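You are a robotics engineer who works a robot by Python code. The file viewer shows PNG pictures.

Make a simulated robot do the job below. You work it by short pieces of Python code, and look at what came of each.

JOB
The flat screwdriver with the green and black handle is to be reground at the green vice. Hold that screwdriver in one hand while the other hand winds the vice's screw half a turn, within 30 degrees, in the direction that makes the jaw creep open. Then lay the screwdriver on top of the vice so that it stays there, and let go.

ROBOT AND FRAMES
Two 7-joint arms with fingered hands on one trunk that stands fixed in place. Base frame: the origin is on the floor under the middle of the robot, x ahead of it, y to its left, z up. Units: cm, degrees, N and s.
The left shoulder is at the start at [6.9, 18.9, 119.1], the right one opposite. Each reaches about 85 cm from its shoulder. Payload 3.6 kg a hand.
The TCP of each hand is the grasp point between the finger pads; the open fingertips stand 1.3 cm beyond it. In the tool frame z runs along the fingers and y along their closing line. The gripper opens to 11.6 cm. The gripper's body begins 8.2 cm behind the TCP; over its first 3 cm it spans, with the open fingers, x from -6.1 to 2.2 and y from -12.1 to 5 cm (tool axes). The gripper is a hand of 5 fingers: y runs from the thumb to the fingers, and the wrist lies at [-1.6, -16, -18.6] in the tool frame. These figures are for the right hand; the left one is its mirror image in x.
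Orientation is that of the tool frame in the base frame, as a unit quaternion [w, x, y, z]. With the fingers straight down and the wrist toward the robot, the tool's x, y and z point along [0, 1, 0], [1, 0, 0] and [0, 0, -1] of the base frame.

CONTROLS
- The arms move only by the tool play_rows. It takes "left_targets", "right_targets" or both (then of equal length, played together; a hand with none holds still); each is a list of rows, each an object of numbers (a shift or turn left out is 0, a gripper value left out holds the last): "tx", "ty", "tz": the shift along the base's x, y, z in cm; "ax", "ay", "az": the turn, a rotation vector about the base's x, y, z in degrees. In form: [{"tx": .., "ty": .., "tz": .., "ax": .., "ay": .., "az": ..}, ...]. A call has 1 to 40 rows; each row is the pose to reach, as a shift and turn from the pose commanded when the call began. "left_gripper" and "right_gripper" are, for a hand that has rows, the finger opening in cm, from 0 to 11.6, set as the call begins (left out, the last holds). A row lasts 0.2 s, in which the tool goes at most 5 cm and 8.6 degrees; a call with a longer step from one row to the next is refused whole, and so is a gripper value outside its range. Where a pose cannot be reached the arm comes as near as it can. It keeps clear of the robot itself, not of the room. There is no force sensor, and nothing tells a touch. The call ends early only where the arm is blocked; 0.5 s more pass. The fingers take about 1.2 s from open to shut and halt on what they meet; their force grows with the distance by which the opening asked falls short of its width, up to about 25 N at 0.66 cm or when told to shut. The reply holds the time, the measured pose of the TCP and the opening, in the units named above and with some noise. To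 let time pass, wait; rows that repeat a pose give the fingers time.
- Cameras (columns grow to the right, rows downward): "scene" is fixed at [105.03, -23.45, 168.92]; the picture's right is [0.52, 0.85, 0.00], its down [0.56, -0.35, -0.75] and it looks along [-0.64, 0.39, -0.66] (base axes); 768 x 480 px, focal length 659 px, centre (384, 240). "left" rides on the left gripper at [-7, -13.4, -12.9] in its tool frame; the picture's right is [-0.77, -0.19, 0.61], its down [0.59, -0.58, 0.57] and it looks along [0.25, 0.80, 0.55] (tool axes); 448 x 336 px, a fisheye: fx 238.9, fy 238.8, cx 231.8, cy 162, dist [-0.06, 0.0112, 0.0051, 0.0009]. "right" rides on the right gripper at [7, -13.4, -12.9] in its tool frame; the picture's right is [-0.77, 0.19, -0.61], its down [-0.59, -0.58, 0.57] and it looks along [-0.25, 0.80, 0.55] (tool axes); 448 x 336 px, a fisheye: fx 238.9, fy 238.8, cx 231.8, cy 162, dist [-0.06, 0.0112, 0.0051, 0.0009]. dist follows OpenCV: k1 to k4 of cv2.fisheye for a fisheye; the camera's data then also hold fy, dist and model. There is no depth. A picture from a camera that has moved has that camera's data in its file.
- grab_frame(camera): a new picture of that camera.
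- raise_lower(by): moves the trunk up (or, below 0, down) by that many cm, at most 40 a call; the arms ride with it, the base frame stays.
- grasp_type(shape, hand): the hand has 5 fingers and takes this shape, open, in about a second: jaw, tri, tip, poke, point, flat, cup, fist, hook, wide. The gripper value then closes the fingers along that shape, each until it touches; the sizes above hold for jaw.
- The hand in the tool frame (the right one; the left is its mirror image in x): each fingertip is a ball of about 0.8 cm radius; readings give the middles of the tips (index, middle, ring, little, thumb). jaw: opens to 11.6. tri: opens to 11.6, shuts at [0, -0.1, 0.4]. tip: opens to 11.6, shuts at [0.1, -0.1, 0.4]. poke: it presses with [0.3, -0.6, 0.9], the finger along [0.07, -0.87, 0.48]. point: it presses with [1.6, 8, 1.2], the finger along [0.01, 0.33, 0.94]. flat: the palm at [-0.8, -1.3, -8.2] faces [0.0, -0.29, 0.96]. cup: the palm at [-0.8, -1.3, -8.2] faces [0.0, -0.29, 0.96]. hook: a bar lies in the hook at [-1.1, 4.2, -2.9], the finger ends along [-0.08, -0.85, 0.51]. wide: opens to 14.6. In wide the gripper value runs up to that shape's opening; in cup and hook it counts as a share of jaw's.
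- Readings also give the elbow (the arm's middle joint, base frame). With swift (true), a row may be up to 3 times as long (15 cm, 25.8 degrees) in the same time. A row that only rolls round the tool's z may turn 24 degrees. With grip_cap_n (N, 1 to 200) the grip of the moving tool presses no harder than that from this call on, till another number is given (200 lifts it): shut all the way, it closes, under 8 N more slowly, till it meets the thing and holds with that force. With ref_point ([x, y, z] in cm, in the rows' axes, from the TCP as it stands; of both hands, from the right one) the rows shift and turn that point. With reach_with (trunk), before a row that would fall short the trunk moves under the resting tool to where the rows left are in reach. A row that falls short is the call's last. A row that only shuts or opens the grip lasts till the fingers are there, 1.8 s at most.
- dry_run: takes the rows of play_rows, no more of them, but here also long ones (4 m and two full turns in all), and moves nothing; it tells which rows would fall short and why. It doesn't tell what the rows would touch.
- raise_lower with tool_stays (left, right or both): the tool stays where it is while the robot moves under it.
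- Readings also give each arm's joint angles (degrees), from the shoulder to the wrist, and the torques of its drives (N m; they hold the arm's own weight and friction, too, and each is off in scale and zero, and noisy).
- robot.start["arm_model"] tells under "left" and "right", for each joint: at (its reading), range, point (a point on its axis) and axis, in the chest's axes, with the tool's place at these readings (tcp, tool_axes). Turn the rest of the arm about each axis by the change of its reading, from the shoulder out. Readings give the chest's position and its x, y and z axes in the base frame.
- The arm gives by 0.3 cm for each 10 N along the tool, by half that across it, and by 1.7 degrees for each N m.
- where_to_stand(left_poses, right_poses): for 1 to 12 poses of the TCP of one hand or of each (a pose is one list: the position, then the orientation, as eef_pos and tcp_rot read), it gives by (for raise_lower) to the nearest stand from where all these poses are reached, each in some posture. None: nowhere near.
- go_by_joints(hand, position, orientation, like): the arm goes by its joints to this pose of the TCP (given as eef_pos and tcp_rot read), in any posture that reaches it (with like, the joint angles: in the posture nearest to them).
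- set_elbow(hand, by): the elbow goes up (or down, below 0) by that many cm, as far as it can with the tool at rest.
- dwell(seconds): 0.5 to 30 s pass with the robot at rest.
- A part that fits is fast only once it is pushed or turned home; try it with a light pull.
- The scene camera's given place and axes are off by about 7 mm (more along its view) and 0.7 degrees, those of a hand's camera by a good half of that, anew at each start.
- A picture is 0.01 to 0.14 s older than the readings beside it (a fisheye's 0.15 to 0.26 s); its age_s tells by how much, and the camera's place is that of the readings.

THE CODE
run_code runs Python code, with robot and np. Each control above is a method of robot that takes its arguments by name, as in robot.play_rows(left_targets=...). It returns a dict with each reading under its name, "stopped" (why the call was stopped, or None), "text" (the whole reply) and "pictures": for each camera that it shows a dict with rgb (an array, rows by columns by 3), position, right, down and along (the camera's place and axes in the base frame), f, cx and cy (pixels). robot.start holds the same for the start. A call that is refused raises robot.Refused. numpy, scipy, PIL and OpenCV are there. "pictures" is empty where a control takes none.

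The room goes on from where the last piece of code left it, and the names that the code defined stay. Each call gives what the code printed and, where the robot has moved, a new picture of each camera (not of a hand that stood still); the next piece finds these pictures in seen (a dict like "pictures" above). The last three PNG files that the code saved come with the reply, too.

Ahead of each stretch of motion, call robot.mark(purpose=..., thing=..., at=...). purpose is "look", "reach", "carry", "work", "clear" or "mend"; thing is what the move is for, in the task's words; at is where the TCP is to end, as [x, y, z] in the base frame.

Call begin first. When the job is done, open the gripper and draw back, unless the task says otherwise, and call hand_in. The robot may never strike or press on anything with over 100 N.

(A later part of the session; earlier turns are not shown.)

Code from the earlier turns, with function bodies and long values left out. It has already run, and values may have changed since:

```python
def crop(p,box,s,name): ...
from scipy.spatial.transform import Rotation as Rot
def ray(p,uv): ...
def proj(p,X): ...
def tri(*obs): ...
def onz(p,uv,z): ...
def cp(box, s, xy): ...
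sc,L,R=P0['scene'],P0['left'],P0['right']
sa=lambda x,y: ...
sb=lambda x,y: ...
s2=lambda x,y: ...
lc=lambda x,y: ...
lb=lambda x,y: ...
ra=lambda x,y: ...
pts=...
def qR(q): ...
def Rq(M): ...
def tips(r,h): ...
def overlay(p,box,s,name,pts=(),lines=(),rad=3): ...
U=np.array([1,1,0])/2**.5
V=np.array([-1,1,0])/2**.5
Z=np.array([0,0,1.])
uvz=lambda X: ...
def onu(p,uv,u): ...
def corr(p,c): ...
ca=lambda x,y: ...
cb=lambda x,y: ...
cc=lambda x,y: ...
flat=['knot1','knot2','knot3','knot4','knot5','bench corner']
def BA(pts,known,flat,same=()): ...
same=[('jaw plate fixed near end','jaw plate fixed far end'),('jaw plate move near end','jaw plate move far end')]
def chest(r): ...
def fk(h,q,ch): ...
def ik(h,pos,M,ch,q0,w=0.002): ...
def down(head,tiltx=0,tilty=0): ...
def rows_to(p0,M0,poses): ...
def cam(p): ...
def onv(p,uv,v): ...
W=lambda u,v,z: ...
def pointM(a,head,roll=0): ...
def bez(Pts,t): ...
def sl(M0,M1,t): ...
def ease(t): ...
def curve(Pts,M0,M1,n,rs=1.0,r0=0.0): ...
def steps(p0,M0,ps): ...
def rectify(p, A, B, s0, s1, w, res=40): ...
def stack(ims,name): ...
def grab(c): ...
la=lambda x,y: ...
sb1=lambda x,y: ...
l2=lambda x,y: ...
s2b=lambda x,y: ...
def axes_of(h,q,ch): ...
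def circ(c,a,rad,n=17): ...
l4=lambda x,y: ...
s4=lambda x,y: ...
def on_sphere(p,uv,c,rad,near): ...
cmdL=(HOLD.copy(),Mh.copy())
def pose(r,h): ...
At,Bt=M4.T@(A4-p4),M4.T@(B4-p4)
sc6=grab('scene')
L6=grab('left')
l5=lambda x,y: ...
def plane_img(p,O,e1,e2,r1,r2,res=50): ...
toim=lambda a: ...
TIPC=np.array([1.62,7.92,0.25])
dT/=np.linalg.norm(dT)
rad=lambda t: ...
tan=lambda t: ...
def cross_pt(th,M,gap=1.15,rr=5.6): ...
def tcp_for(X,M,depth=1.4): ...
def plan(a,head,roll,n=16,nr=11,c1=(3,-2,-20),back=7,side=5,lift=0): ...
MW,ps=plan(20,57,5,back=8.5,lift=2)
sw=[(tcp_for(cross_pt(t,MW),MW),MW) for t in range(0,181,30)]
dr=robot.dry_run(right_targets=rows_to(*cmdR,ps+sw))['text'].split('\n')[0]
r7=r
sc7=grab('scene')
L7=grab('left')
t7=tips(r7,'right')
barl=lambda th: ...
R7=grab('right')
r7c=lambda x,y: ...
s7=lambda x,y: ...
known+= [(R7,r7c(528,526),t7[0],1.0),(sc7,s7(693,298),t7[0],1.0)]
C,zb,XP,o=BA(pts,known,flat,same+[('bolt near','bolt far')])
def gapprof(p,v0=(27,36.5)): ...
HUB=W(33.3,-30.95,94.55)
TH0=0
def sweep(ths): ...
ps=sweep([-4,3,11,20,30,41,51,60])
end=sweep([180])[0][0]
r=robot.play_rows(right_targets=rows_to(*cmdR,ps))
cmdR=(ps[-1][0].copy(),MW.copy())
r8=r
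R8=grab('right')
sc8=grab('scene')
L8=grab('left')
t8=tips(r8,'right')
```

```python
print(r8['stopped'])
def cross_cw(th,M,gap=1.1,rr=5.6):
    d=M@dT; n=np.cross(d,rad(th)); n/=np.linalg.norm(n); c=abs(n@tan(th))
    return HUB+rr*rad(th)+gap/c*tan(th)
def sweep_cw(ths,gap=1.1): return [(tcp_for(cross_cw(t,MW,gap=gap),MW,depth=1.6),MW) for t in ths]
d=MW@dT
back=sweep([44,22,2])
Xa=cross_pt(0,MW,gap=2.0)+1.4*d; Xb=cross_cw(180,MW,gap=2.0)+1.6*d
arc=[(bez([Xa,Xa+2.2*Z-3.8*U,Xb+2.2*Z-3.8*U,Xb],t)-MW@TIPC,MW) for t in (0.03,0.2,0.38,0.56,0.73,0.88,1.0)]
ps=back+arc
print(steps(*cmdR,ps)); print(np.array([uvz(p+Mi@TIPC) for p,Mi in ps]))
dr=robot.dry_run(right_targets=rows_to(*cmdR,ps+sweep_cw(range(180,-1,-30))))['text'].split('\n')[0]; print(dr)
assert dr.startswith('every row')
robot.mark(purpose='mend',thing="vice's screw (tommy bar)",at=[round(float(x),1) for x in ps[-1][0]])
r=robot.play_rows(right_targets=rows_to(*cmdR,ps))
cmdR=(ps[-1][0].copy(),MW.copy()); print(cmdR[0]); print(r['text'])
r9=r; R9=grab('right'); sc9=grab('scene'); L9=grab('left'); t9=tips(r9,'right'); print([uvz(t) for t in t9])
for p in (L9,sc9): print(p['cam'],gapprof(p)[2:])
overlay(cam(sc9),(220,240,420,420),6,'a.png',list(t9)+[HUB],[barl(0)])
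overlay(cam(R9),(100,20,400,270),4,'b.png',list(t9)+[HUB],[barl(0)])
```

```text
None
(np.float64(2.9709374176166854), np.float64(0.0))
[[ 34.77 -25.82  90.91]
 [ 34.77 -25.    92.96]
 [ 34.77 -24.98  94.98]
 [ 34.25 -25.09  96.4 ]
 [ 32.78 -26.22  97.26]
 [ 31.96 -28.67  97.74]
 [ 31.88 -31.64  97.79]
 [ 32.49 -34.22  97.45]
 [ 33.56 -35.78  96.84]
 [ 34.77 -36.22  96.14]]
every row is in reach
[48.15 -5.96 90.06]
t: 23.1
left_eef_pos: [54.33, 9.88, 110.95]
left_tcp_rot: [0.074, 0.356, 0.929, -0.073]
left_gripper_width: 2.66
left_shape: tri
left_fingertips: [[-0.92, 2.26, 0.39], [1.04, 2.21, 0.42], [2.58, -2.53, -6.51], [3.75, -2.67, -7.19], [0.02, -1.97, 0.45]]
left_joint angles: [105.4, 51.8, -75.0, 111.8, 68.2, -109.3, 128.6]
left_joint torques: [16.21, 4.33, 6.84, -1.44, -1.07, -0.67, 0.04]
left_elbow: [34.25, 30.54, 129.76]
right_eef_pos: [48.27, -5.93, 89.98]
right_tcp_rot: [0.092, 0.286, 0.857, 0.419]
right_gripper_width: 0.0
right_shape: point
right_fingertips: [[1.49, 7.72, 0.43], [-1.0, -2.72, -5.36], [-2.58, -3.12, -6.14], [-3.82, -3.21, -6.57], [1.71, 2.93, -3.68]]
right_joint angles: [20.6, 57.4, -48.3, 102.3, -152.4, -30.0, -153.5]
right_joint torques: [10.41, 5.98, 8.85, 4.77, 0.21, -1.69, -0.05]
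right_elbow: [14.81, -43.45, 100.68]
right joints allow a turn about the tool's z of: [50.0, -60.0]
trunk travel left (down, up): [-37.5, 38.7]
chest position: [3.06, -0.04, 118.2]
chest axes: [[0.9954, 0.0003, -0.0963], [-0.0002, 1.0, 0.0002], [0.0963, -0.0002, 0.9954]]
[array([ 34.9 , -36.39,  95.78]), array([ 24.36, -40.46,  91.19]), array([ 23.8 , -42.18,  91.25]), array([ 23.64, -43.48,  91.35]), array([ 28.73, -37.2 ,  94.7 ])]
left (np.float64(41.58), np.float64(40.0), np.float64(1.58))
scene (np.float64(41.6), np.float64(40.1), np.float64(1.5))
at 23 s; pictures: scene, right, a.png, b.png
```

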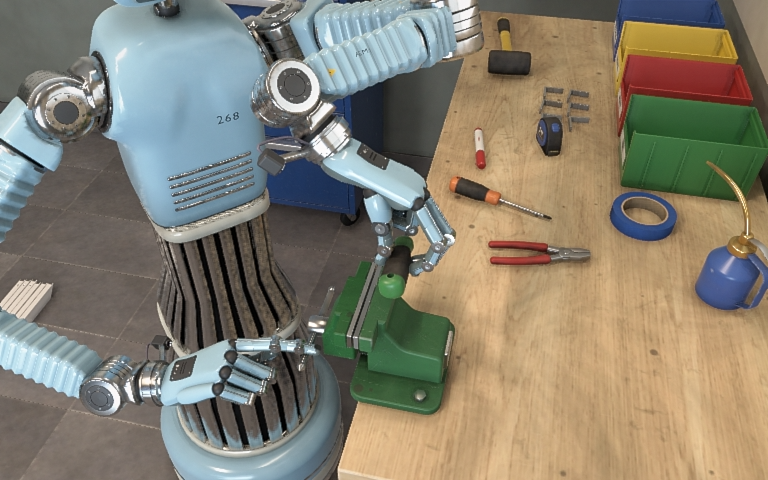

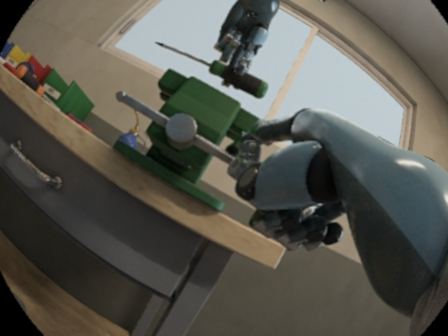

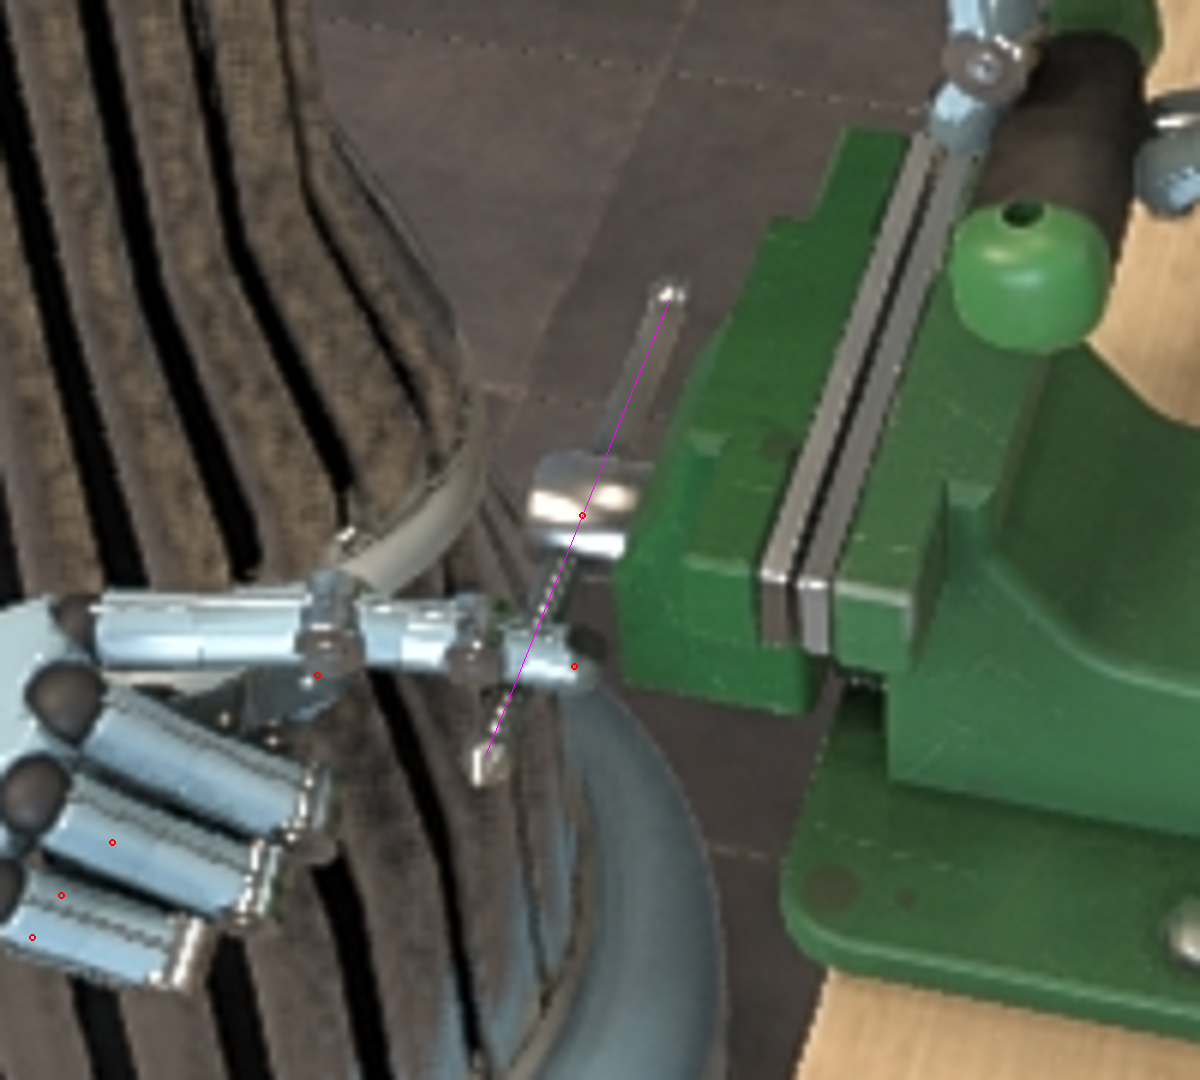

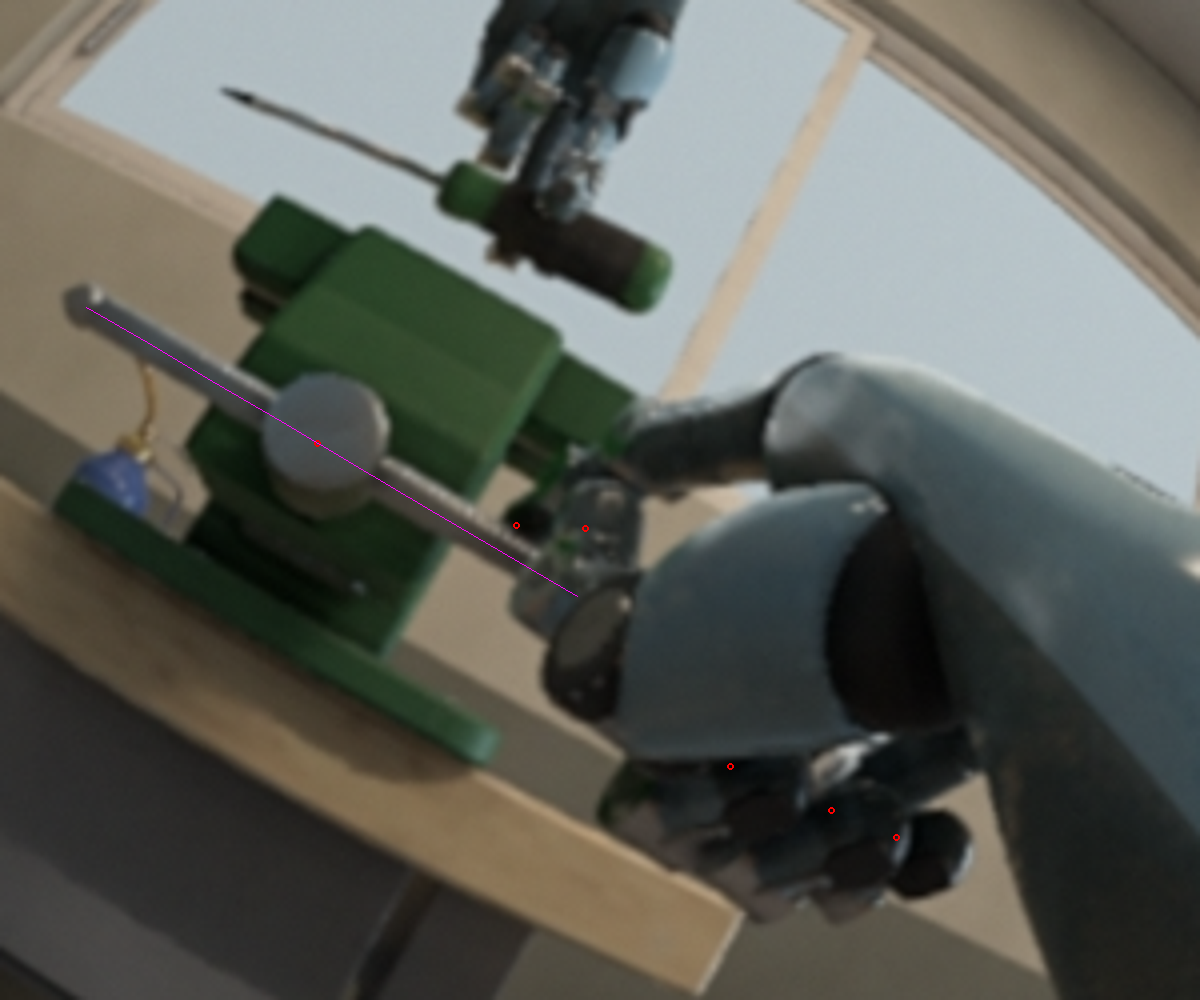

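```python
HUB=W(33.3,-31.0,94.65)
ps=sweep_cw([182,174,166]); end=sweep_cw([0])[0][0]
robot.mark(purpose='work',thing="vice's screw (tommy bar)",at=[round(float(x),1) for x in end])
r=robot.play_rows(right_targets=rows_to(*cmdR,ps))
cmdR=(ps[-1][0].copy(),MW.copy()); print(cmdR[0])
for k in ['stopped','right_eef_pos','right_fingertips','right_joint torques']: print(k,r[k])
r10=r; R10=grab('right'); sc10=grab('scene'); L10=grab('left'); t10=tips(r10,'right'); print([uvz(t) for t in t10])
for p in (L10,sc10): print(p['cam'],gapprof(p)[2:])
overlay(cam(sc10),(220,240,420,420),5,'a.png',list(t10)+[HUB],[barl(166)])
overlay(cam(R10),(70,20,370,270),4,'b.png',list(t10)+[HUB],[barl(166)])
```

```text
[48.27 -6.08 87.83]
stopped None
right_eef_pos [48.27, -6.0, 87.85]
right_fingertips [[1.66, 7.78, 0.36], [-1.0, -2.72, -5.36], [-2.58, -3.12, -6.14], [-3.82, -3.21, -6.57], [1.71, 2.93, -3.68]]
right_joint torques [9.51, 6.23, 8.27, 4.07, 0.26, -1.33, -0.08]
[array([ 34.82, -36.28,  93.74]), array([ 24.31, -40.51,  89.07]), array([ 23.76, -42.23,  89.13]), array([ 23.6 , -43.53,  89.23]), array([ 28.69, -37.24,  92.57])]
left (np.float64(41.81), np.float64(40.19), np.float64(1.62))
scene (np.float64(41.6), np.float64(40.07), np.float64(1.53))
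at 24 s; pictures: scene, right, a.png, b.png
```

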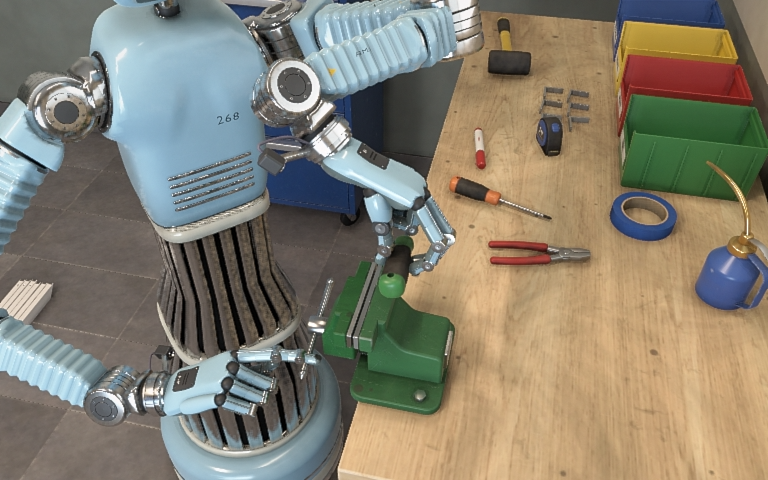

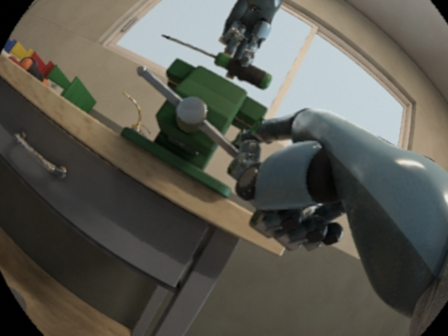

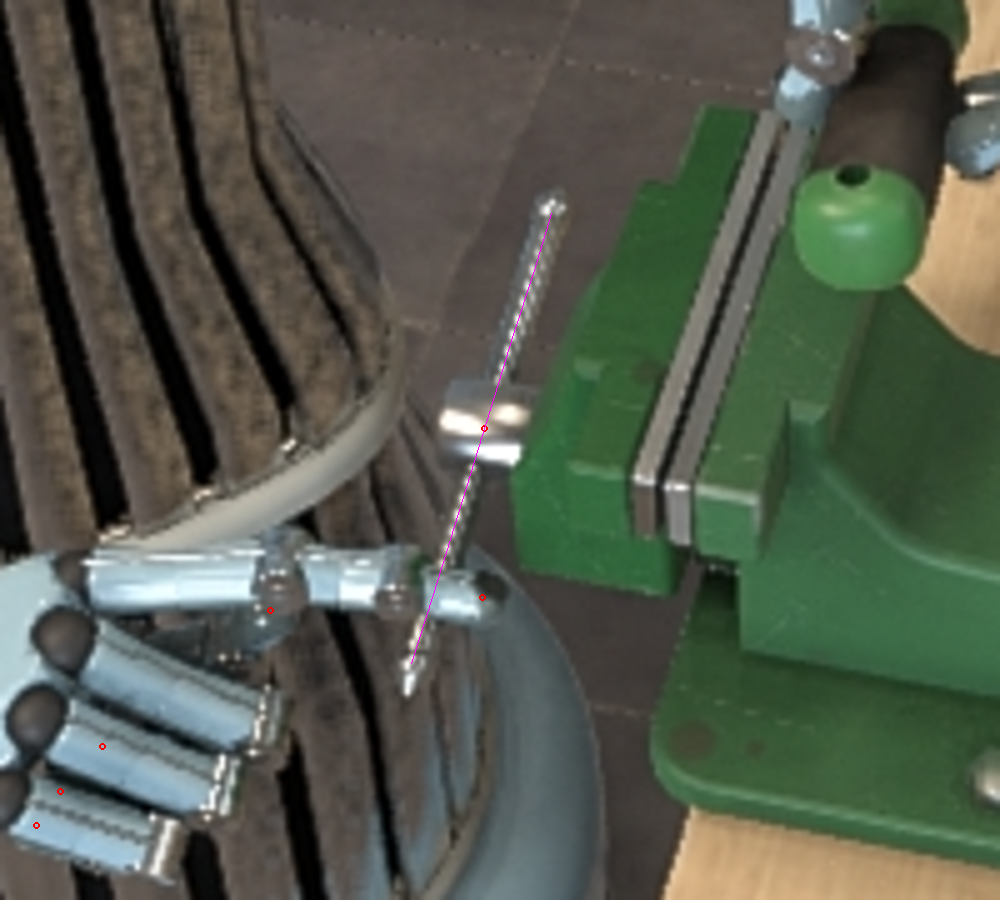

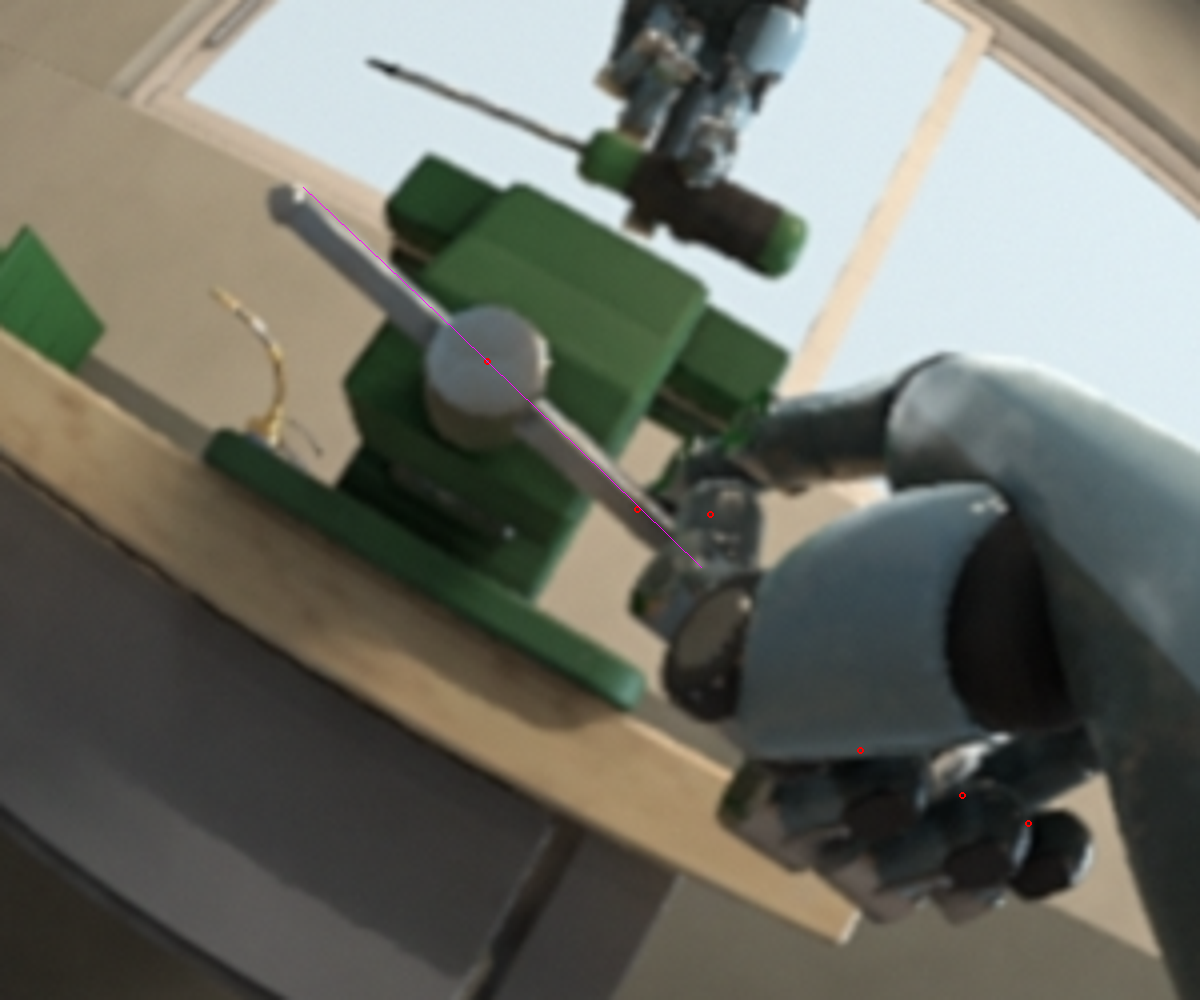

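```python
ths=[160,150,137,123,109,95,81,67,53,39,26,15,6,0]
ps=[(p-0.3*(180-t)/180*U,M) for (p,M),t in zip(sweep_cw(ths),ths)]; print(steps(*cmdR,ps))
r=robot.play_rows(right_targets=rows_to(*cmdR,ps))
cmdR=(ps[-1][0].copy(),MW.copy()); print(cmdR[0])
for k in ['stopped','left_gripper_width','right_eef_pos','right_fingertips','right_joint torques']: print(k,r[k])
r11=r; R11=grab('right'); sc11=grab('scene'); L11=grab('left'); t11=tips(r11,'right'); print([uvz(t) for t in t11])
for p in (L11,sc11): print(p['cam'],gapprof(p)[2:])
overlay(cam(sc11),(220,240,420,420),5,'a.png',list(t11)+[HUB],[barl(0)])
overlay(cam(R11),(100,20,400,270),4,'b.png',list(t11)+[HUB],[barl(0)])
zj=XP['jaw plate fixed near end'][2]
stack([toim(plane_img(cam(p),W(0,0,zj),-V,-U,(21,41),(-44.5,-37.5))) for p in (L7,L11,sc11)],'c.png')
```

```text
(np.float64(1.4167703272203847), np.float64(0.0))
[40.05  1.71 86.86]
stopped None
left_gripper_width 2.66
right_eef_pos [40.01, 1.93, 86.83]
right_fingertips [[1.66, 7.78, 0.36], [-1.0, -2.72, -5.36], [-2.58, -3.12, -6.14], [-3.82, -3.21, -6.57], [1.71, 2.93, -3.68]]
right_joint torques [8.25, 2.52, 7.14, 7.01, 0.03, -2.34, 0.11]
[array([ 34.59, -24.84,  92.72]), array([ 24.08, -29.05,  88.05]), array([ 23.52, -30.77,  88.11]), array([ 23.36, -32.07,  88.21]), array([ 28.46, -25.79,  91.56])]
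left (np.float64(41.81), np.float64(39.94), np.float64(1.87))
scene (np.float64(41.6), np.float64(39.8), np.float64(1.8))
at 27 s; pictures: scene, right, a.png, b.png, c.png
```

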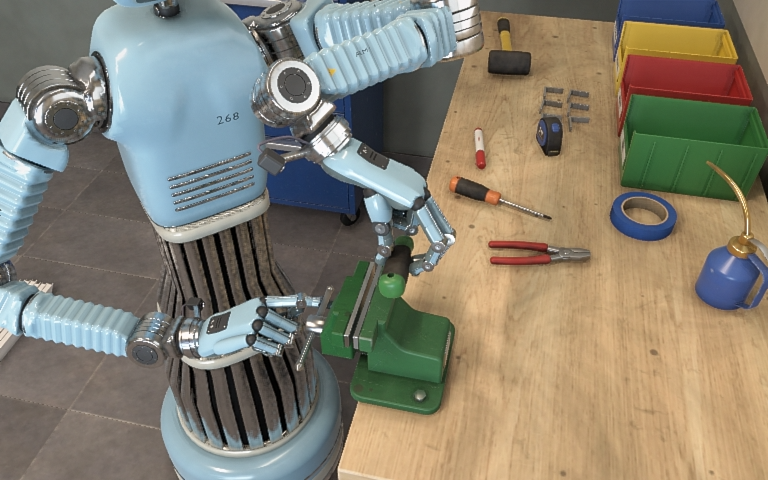

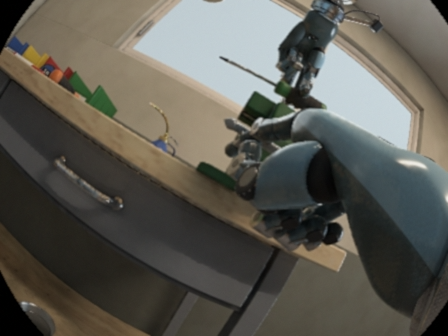

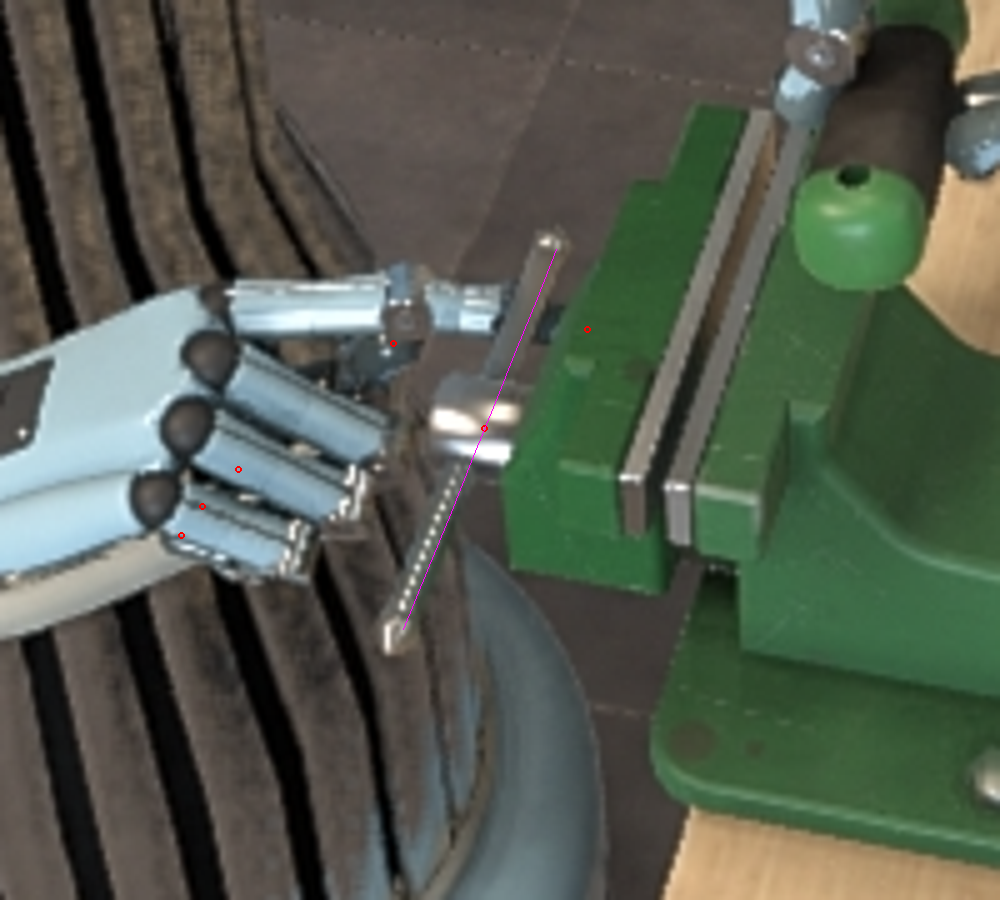

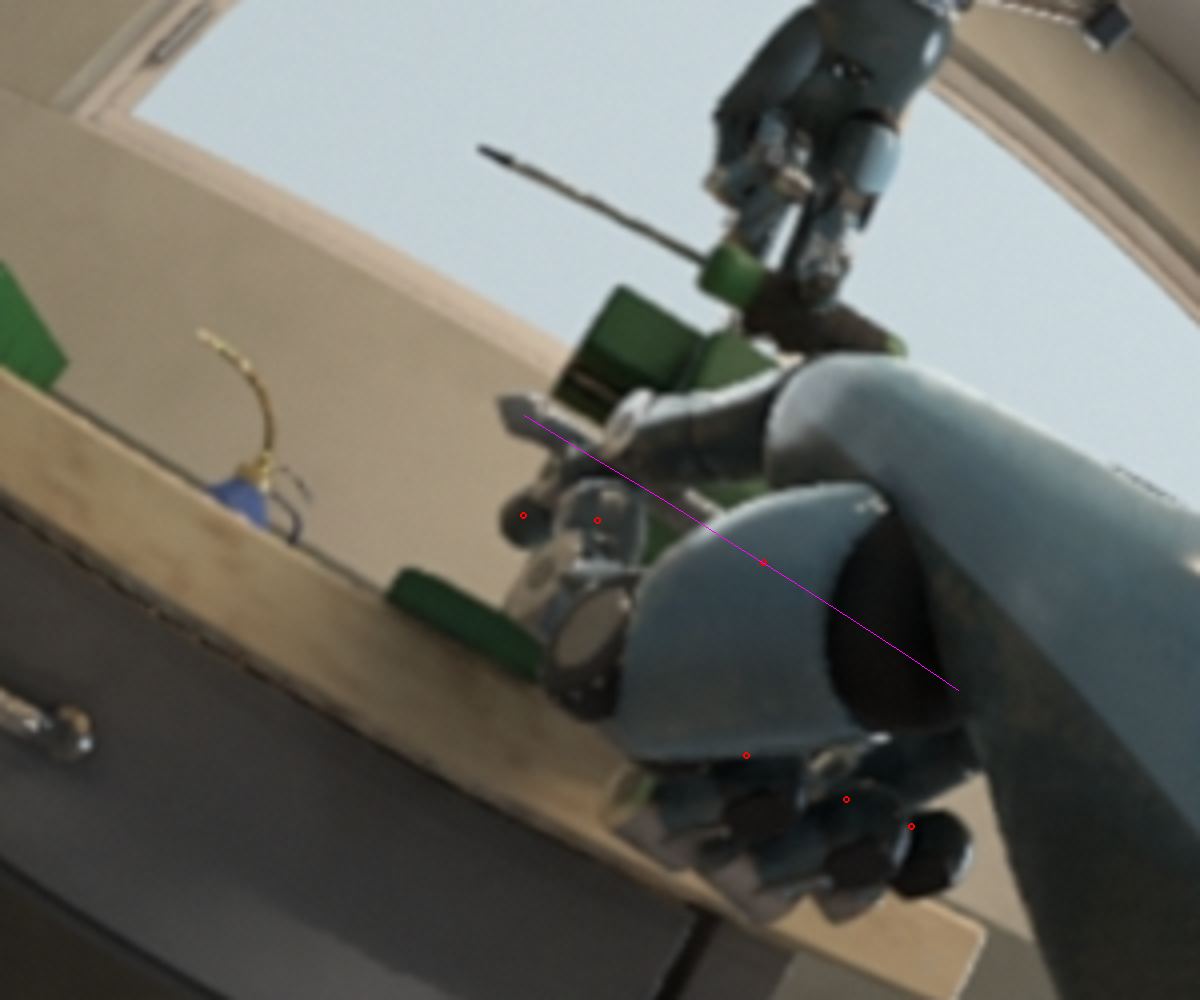

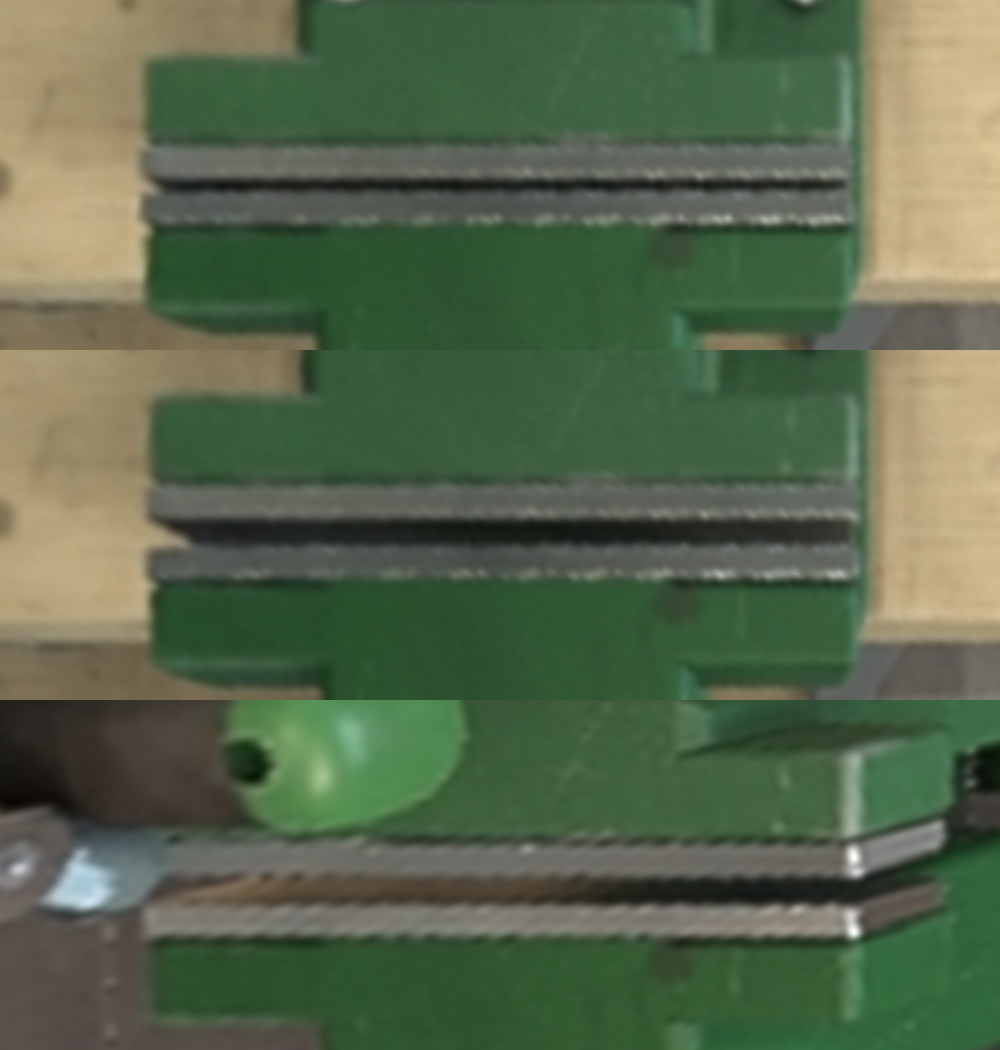

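```python
p0=cmdR[0]; pe=p0-8.5*U-9*V+1.0*Z
ps=curve([p0,p0-1.5*Z-2.5*U-0.5*V,p0-7*U-2*V-0.5*Z,pe],MW,MW,7)
print(steps(*cmdR,ps)); print(np.array([uvz(p+Mi@TIPC) for p,Mi in ps]))
dr=robot.dry_run(right_targets=rows_to(*cmdR,ps))['text'].split('\n')[0]; print(dr)
assert dr.startswith('every row')
robot.mark(purpose='clear',thing="vice's screw (tommy bar)",at=[round(float(x),1) for x in pe])
r=robot.play_rows(right_targets=rows_to(*cmdR,ps))
cmdR=(pe.copy(),MW.copy()); print(r['text'])
r12=r; R12=grab('right'); sc12=grab('scene'); L12=grab('left')
for p in (L12,sc12): print(p['cam'],gapprof(p)[2:])
p12,M12=pose(r12,'left'); tl=tips(r12,'left')
Ah,Bh=XP['held tip'],p12+M12@Bt; print(uvz(Ah),uvz(Bh),np.linalg.norm(Ah-Bh))
stack([rectify(cam(p),Ah,Bh,-1,24,3,50) for p in (sc12,L12,R12)],'a.png')
overlay(cam(R12),(100,20,330,220),5,'b.png',list(tl)+[XP[k] for k in XP if 'jaw' in k],[[x-0.3*U for x in barl(0)],[Ah,Bh]])
```

```text
(np.float64(2.658964589663113), np.float64(1.442208316848201e-14))
[[ 33.78 -25.23  92.6 ]
 [ 32.5  -25.63  92.27]
 [ 30.77 -26.48  92.21]
 [ 28.94 -27.97  92.49]
 [ 27.41 -30.08  93.  ]
 [ 26.42 -32.38  93.56]
 [ 25.97 -34.07  93.93]]
every row is in reach
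t: 29.4
left_eef_pos: [54.22, 9.96, 111.03]
left_tcp_rot: [0.074, 0.356, 0.929, -0.073]
left_gripper_width: 2.64
left_shape: tri
left_fingertips: [[-0.97, 2.28, 0.43], [1.01, 2.18, 0.43], [2.58, -2.53, -6.51], [3.75, -2.67, -7.19], [-0.03, -1.98, 0.29]]
left_joint angles: [105.4, 51.9, -75.0, 111.8, 68.3, -109.3, 128.6]
left_joint torques: [15.97, 3.87, 6.49, -1.44, -1.1, -0.61, 0.07]
left_elbow: [34.36, 31.11, 129.83]
right_eef_pos: [40.21, -10.67, 87.68]
right_tcp_rot: [0.092, 0.287, 0.857, 0.418]
right_gripper_width: 0.0
right_shape: point
right_fingertips: [[1.66, 7.78, 0.36], [-1.0, -2.72, -5.36], [-2.58, -3.12, -6.14], [-3.82, -3.21, -6.57], [1.71, 2.93, -3.68]]
right_joint angles: [5.9, 64.4, -45.1, 107.5, -154.1, -39.1, -157.1]
right_joint torques: [6.91, 6.58, 7.83, 4.04, 0.36, -1.69, 0.02]
right_elbow: [7.84, -46.64, 103.1]
right joints allow a turn about the tool's z of: [60.0, -40.0]
trunk travel left (down, up): [-37.5, 38.7]
chest position: [3.07, -0.04, 118.19]
chest axes: [[0.9953, -0.0001, -0.0964], [0.0001, 1.0, 0.0001], [0.0964, -0.0002, 0.9953]]
left (np.float64(41.8), np.float64(39.93), np.float64(1.87))
scene (np.float64(41.61), np.float64(39.8), np.float64(1.81))
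[ 45.41 -15.64 109.16] [ 45.45 -35.89 111.06] 20.335200669261216
at 29 s; pictures: scene, right, a.png, b.png
```

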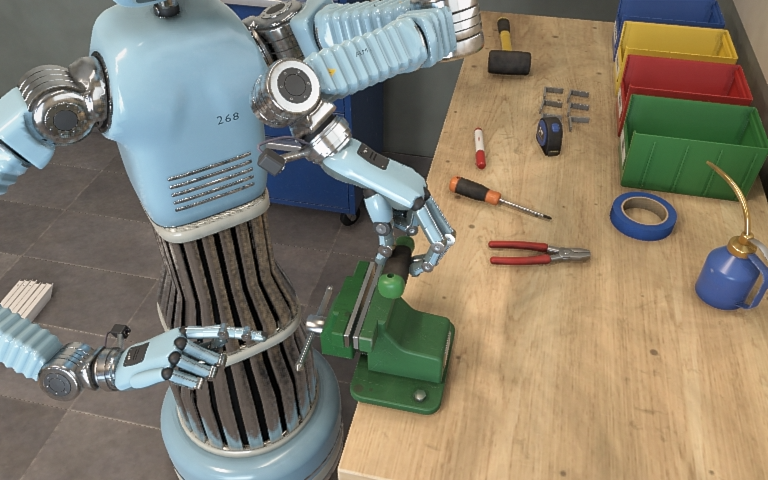

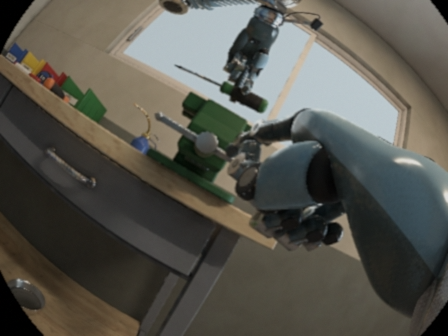

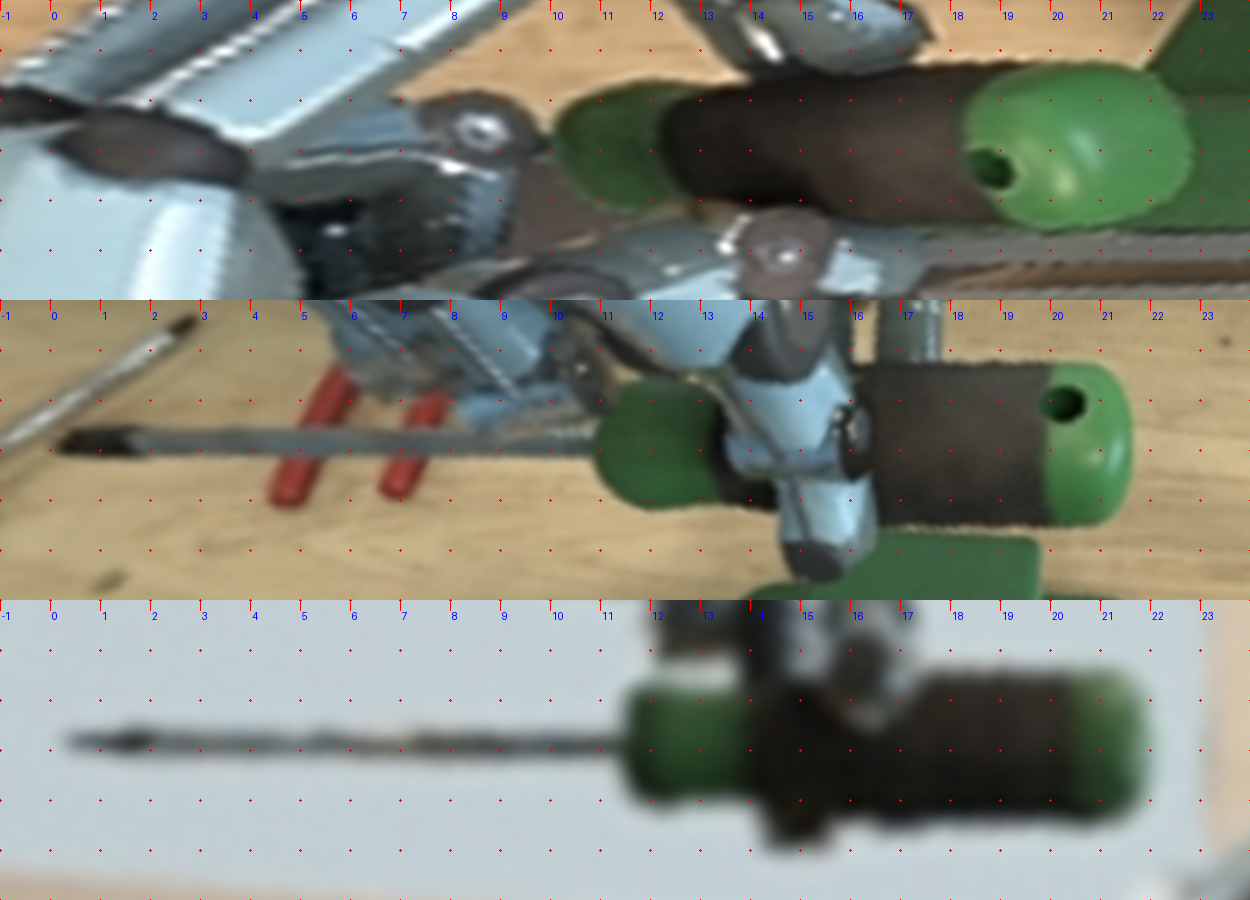

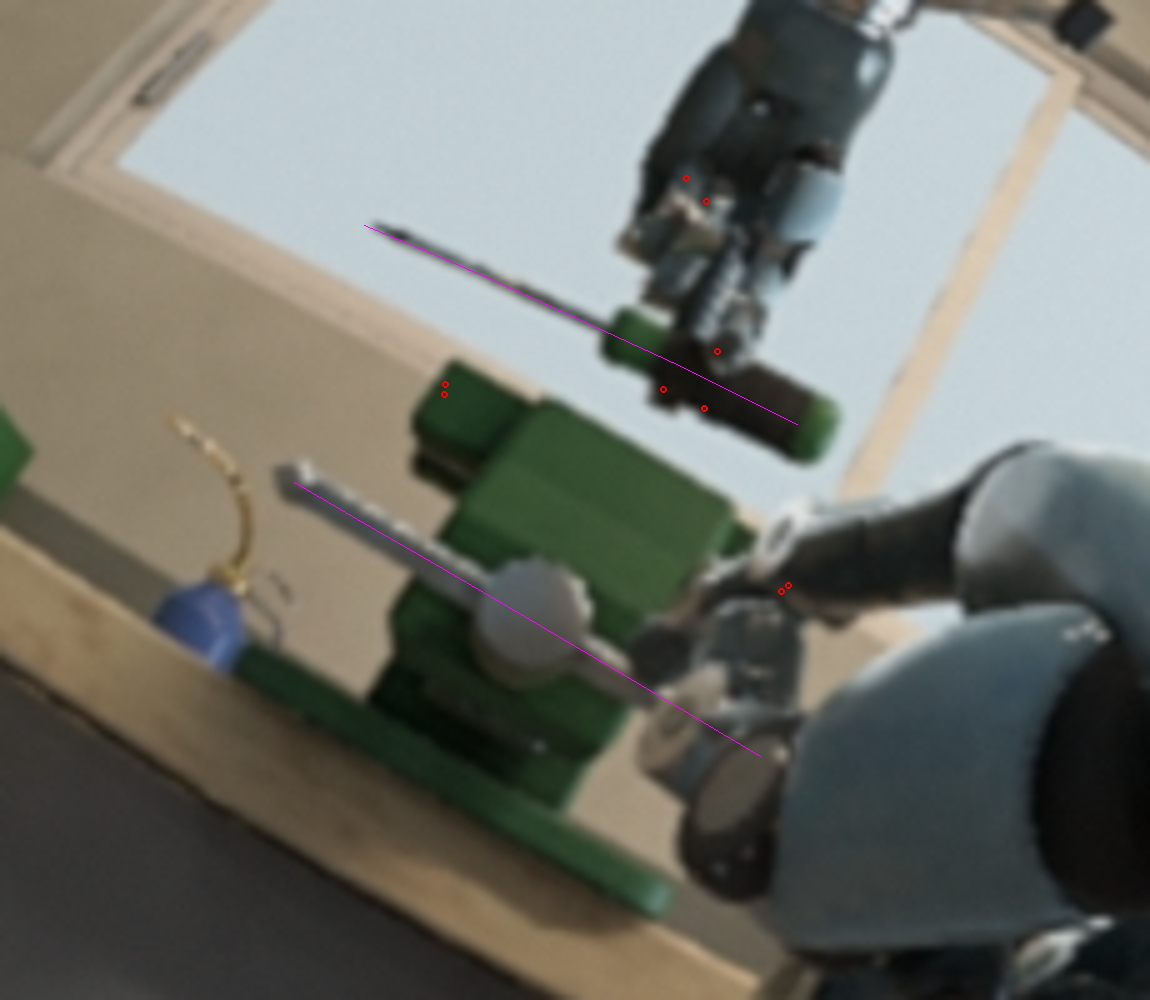

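```python
Ah=W(45.55,-15.9,109.3); Bh=W(45.53,-35.9,111.1); ah=(Bh-Ah)/np.linalg.norm(Bh-Ah)
Ch=Ah+15.7*ah                       # point of the axis at the grip
slope=np.degrees(np.arcsin(ah[2])); print(slope,uvz(Ch),uvz(cmdL[0]))
Rfix=Rot.from_rotvec(np.radians(4.5)*(-V))*Rot.from_rotvec(np.radians(slope-3.3)*U)
print('new axis',uvz(Rfix.apply(ah)))
Ct=W(40.70,-31.6,102.47+1.52)
Mp=Rfix.as_matrix()@cmdL[1]; PP=Ct+Rfix.apply(cmdL[0]-Ch)
print('tips at the end',np.array([uvz(Ct+Rfix.apply(t-Ch)) for t in tl]))
ABOVE=PP+1.1*Z
ps=curve([cmdL[0],cmdL[0]-3.5*U-0.5*Z,ABOVE+2.5*Z,ABOVE],cmdL[1],Mp,7,rs=0.85)
dr=robot.dry_run(left_targets=rows_to(*cmdL,ps+[(PP-0.3*Z,Mp),(PP+6*Z,Mp),(PP+12*Z+10*V,Mp)]))['text'].split('\n')[0]; print(dr,steps(*cmdL,ps))
assert dr.startswith('every row') and abs(np.degrees(np.arcsin(Rfix.apply(ah)[2]))-3.3)<0.2
robot.mark(purpose='carry',thing='screwdriver with the green and black handle',at=[round(float(x),1) for x in PP])
r=robot.play_rows(left_targets=rows_to(*cmdL,ps))
cmdL=(ABOVE.copy(),Mp.copy()); print(ABOVE); print(r['text'])
r13=r; R13=grab('right'); sc13=grab('scene'); L13=grab('left')
A13=Ct+1.1*Z+Rfix.apply(Ah-Ch); B13=Ct+1.1*Z+Rfix.apply(Bh-Ch)
stack([rectify(cam(p),A13,B13,-1,24,3,50) for p in (sc13,L13,R13)],'a.png')
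gl=[[W(40.7,-38,102.47),W(40.7,-23.9,102.47)]]
overlay(cam(sc13),(310,240,430,370),8,'b.png',list(tips(r13,'left')),gl+[[A13,B13]])
overlay(cam(L13),(100,130,360,300),5,'c.png',list(tips(r13,'left')),gl+[[A13,B13]])
```

```text
5.142762000292573 [ 45.53 -31.54 110.71] [ 45.5 -31.5 111. ]
new axis [-0.01 -1.    0.06]
tips at the end [[ 42.85 -32.29 104.03]
 [ 42.65 -30.34 103.71]
 [ 37.84 -27.89 110.32]
 [ 37.64 -26.64 110.8 ]
 [ 38.55 -31.54 104.03]]
every row is in reach (np.float64(1.4577980173216663), np.float64(1.077407976448043))
[ 51.06   6.41 105.38]
t: 31.3
left_eef_pos: [50.99, 6.21, 104.93]
left_tcp_rot: [0.077, 0.358, 0.93, -0.033]
left_gripper_width: 2.64
left_shape: tri
left_fingertips: [[-0.97, 2.28, 0.43], [1.01, 2.18, 0.43], [2.58, -2.53, -6.51], [3.75, -2.67, -7.19], [-0.03, -1.98, 0.29]]
left_joint angles: [114.6, 42.6, -93.5, 117.1, 72.0, -103.2, 146.9]
left_joint torques: [15.27, 5.4, 5.78, -1.59, -0.91, -1.15, 0.12]
left_elbow: [35.34, 24.96, 132.93]
right_eef_pos: [40.24, -10.67, 87.65]
right_tcp_rot: [0.093, 0.286, 0.857, 0.418]
right_gripper_width: 0.0
right_shape: point
right_fingertips: [[1.66, 7.78, 0.36], [-1.0, -2.72, -5.36], [-2.58, -3.12, -6.14], [-3.82, -3.21, -6.57], [1.71, 2.93, -3.68]]
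right_joint angles: [5.8, 64.3, -45.1, 107.4, -154.1, -39.1, -157.2]
right_joint torques: [6.24, 7.16, 7.46, 4.39, 0.32, -1.79, -0.02]
right_elbow: [7.84, -46.64, 103.1]
left joints allow a turn about the tool's z of: [220.0, -100.0]
trunk travel left (down, up): [-37.5, 38.7]
chest position: [3.07, -0.03, 118.24]
chest axes: [[0.9954, 0.0, -0.0961], [0.0, 1.0, 0.0001], [0.0961, -0.0001, 0.9954]]
at 31 s; pictures: scene, left, a.png, b.png, c.png
```

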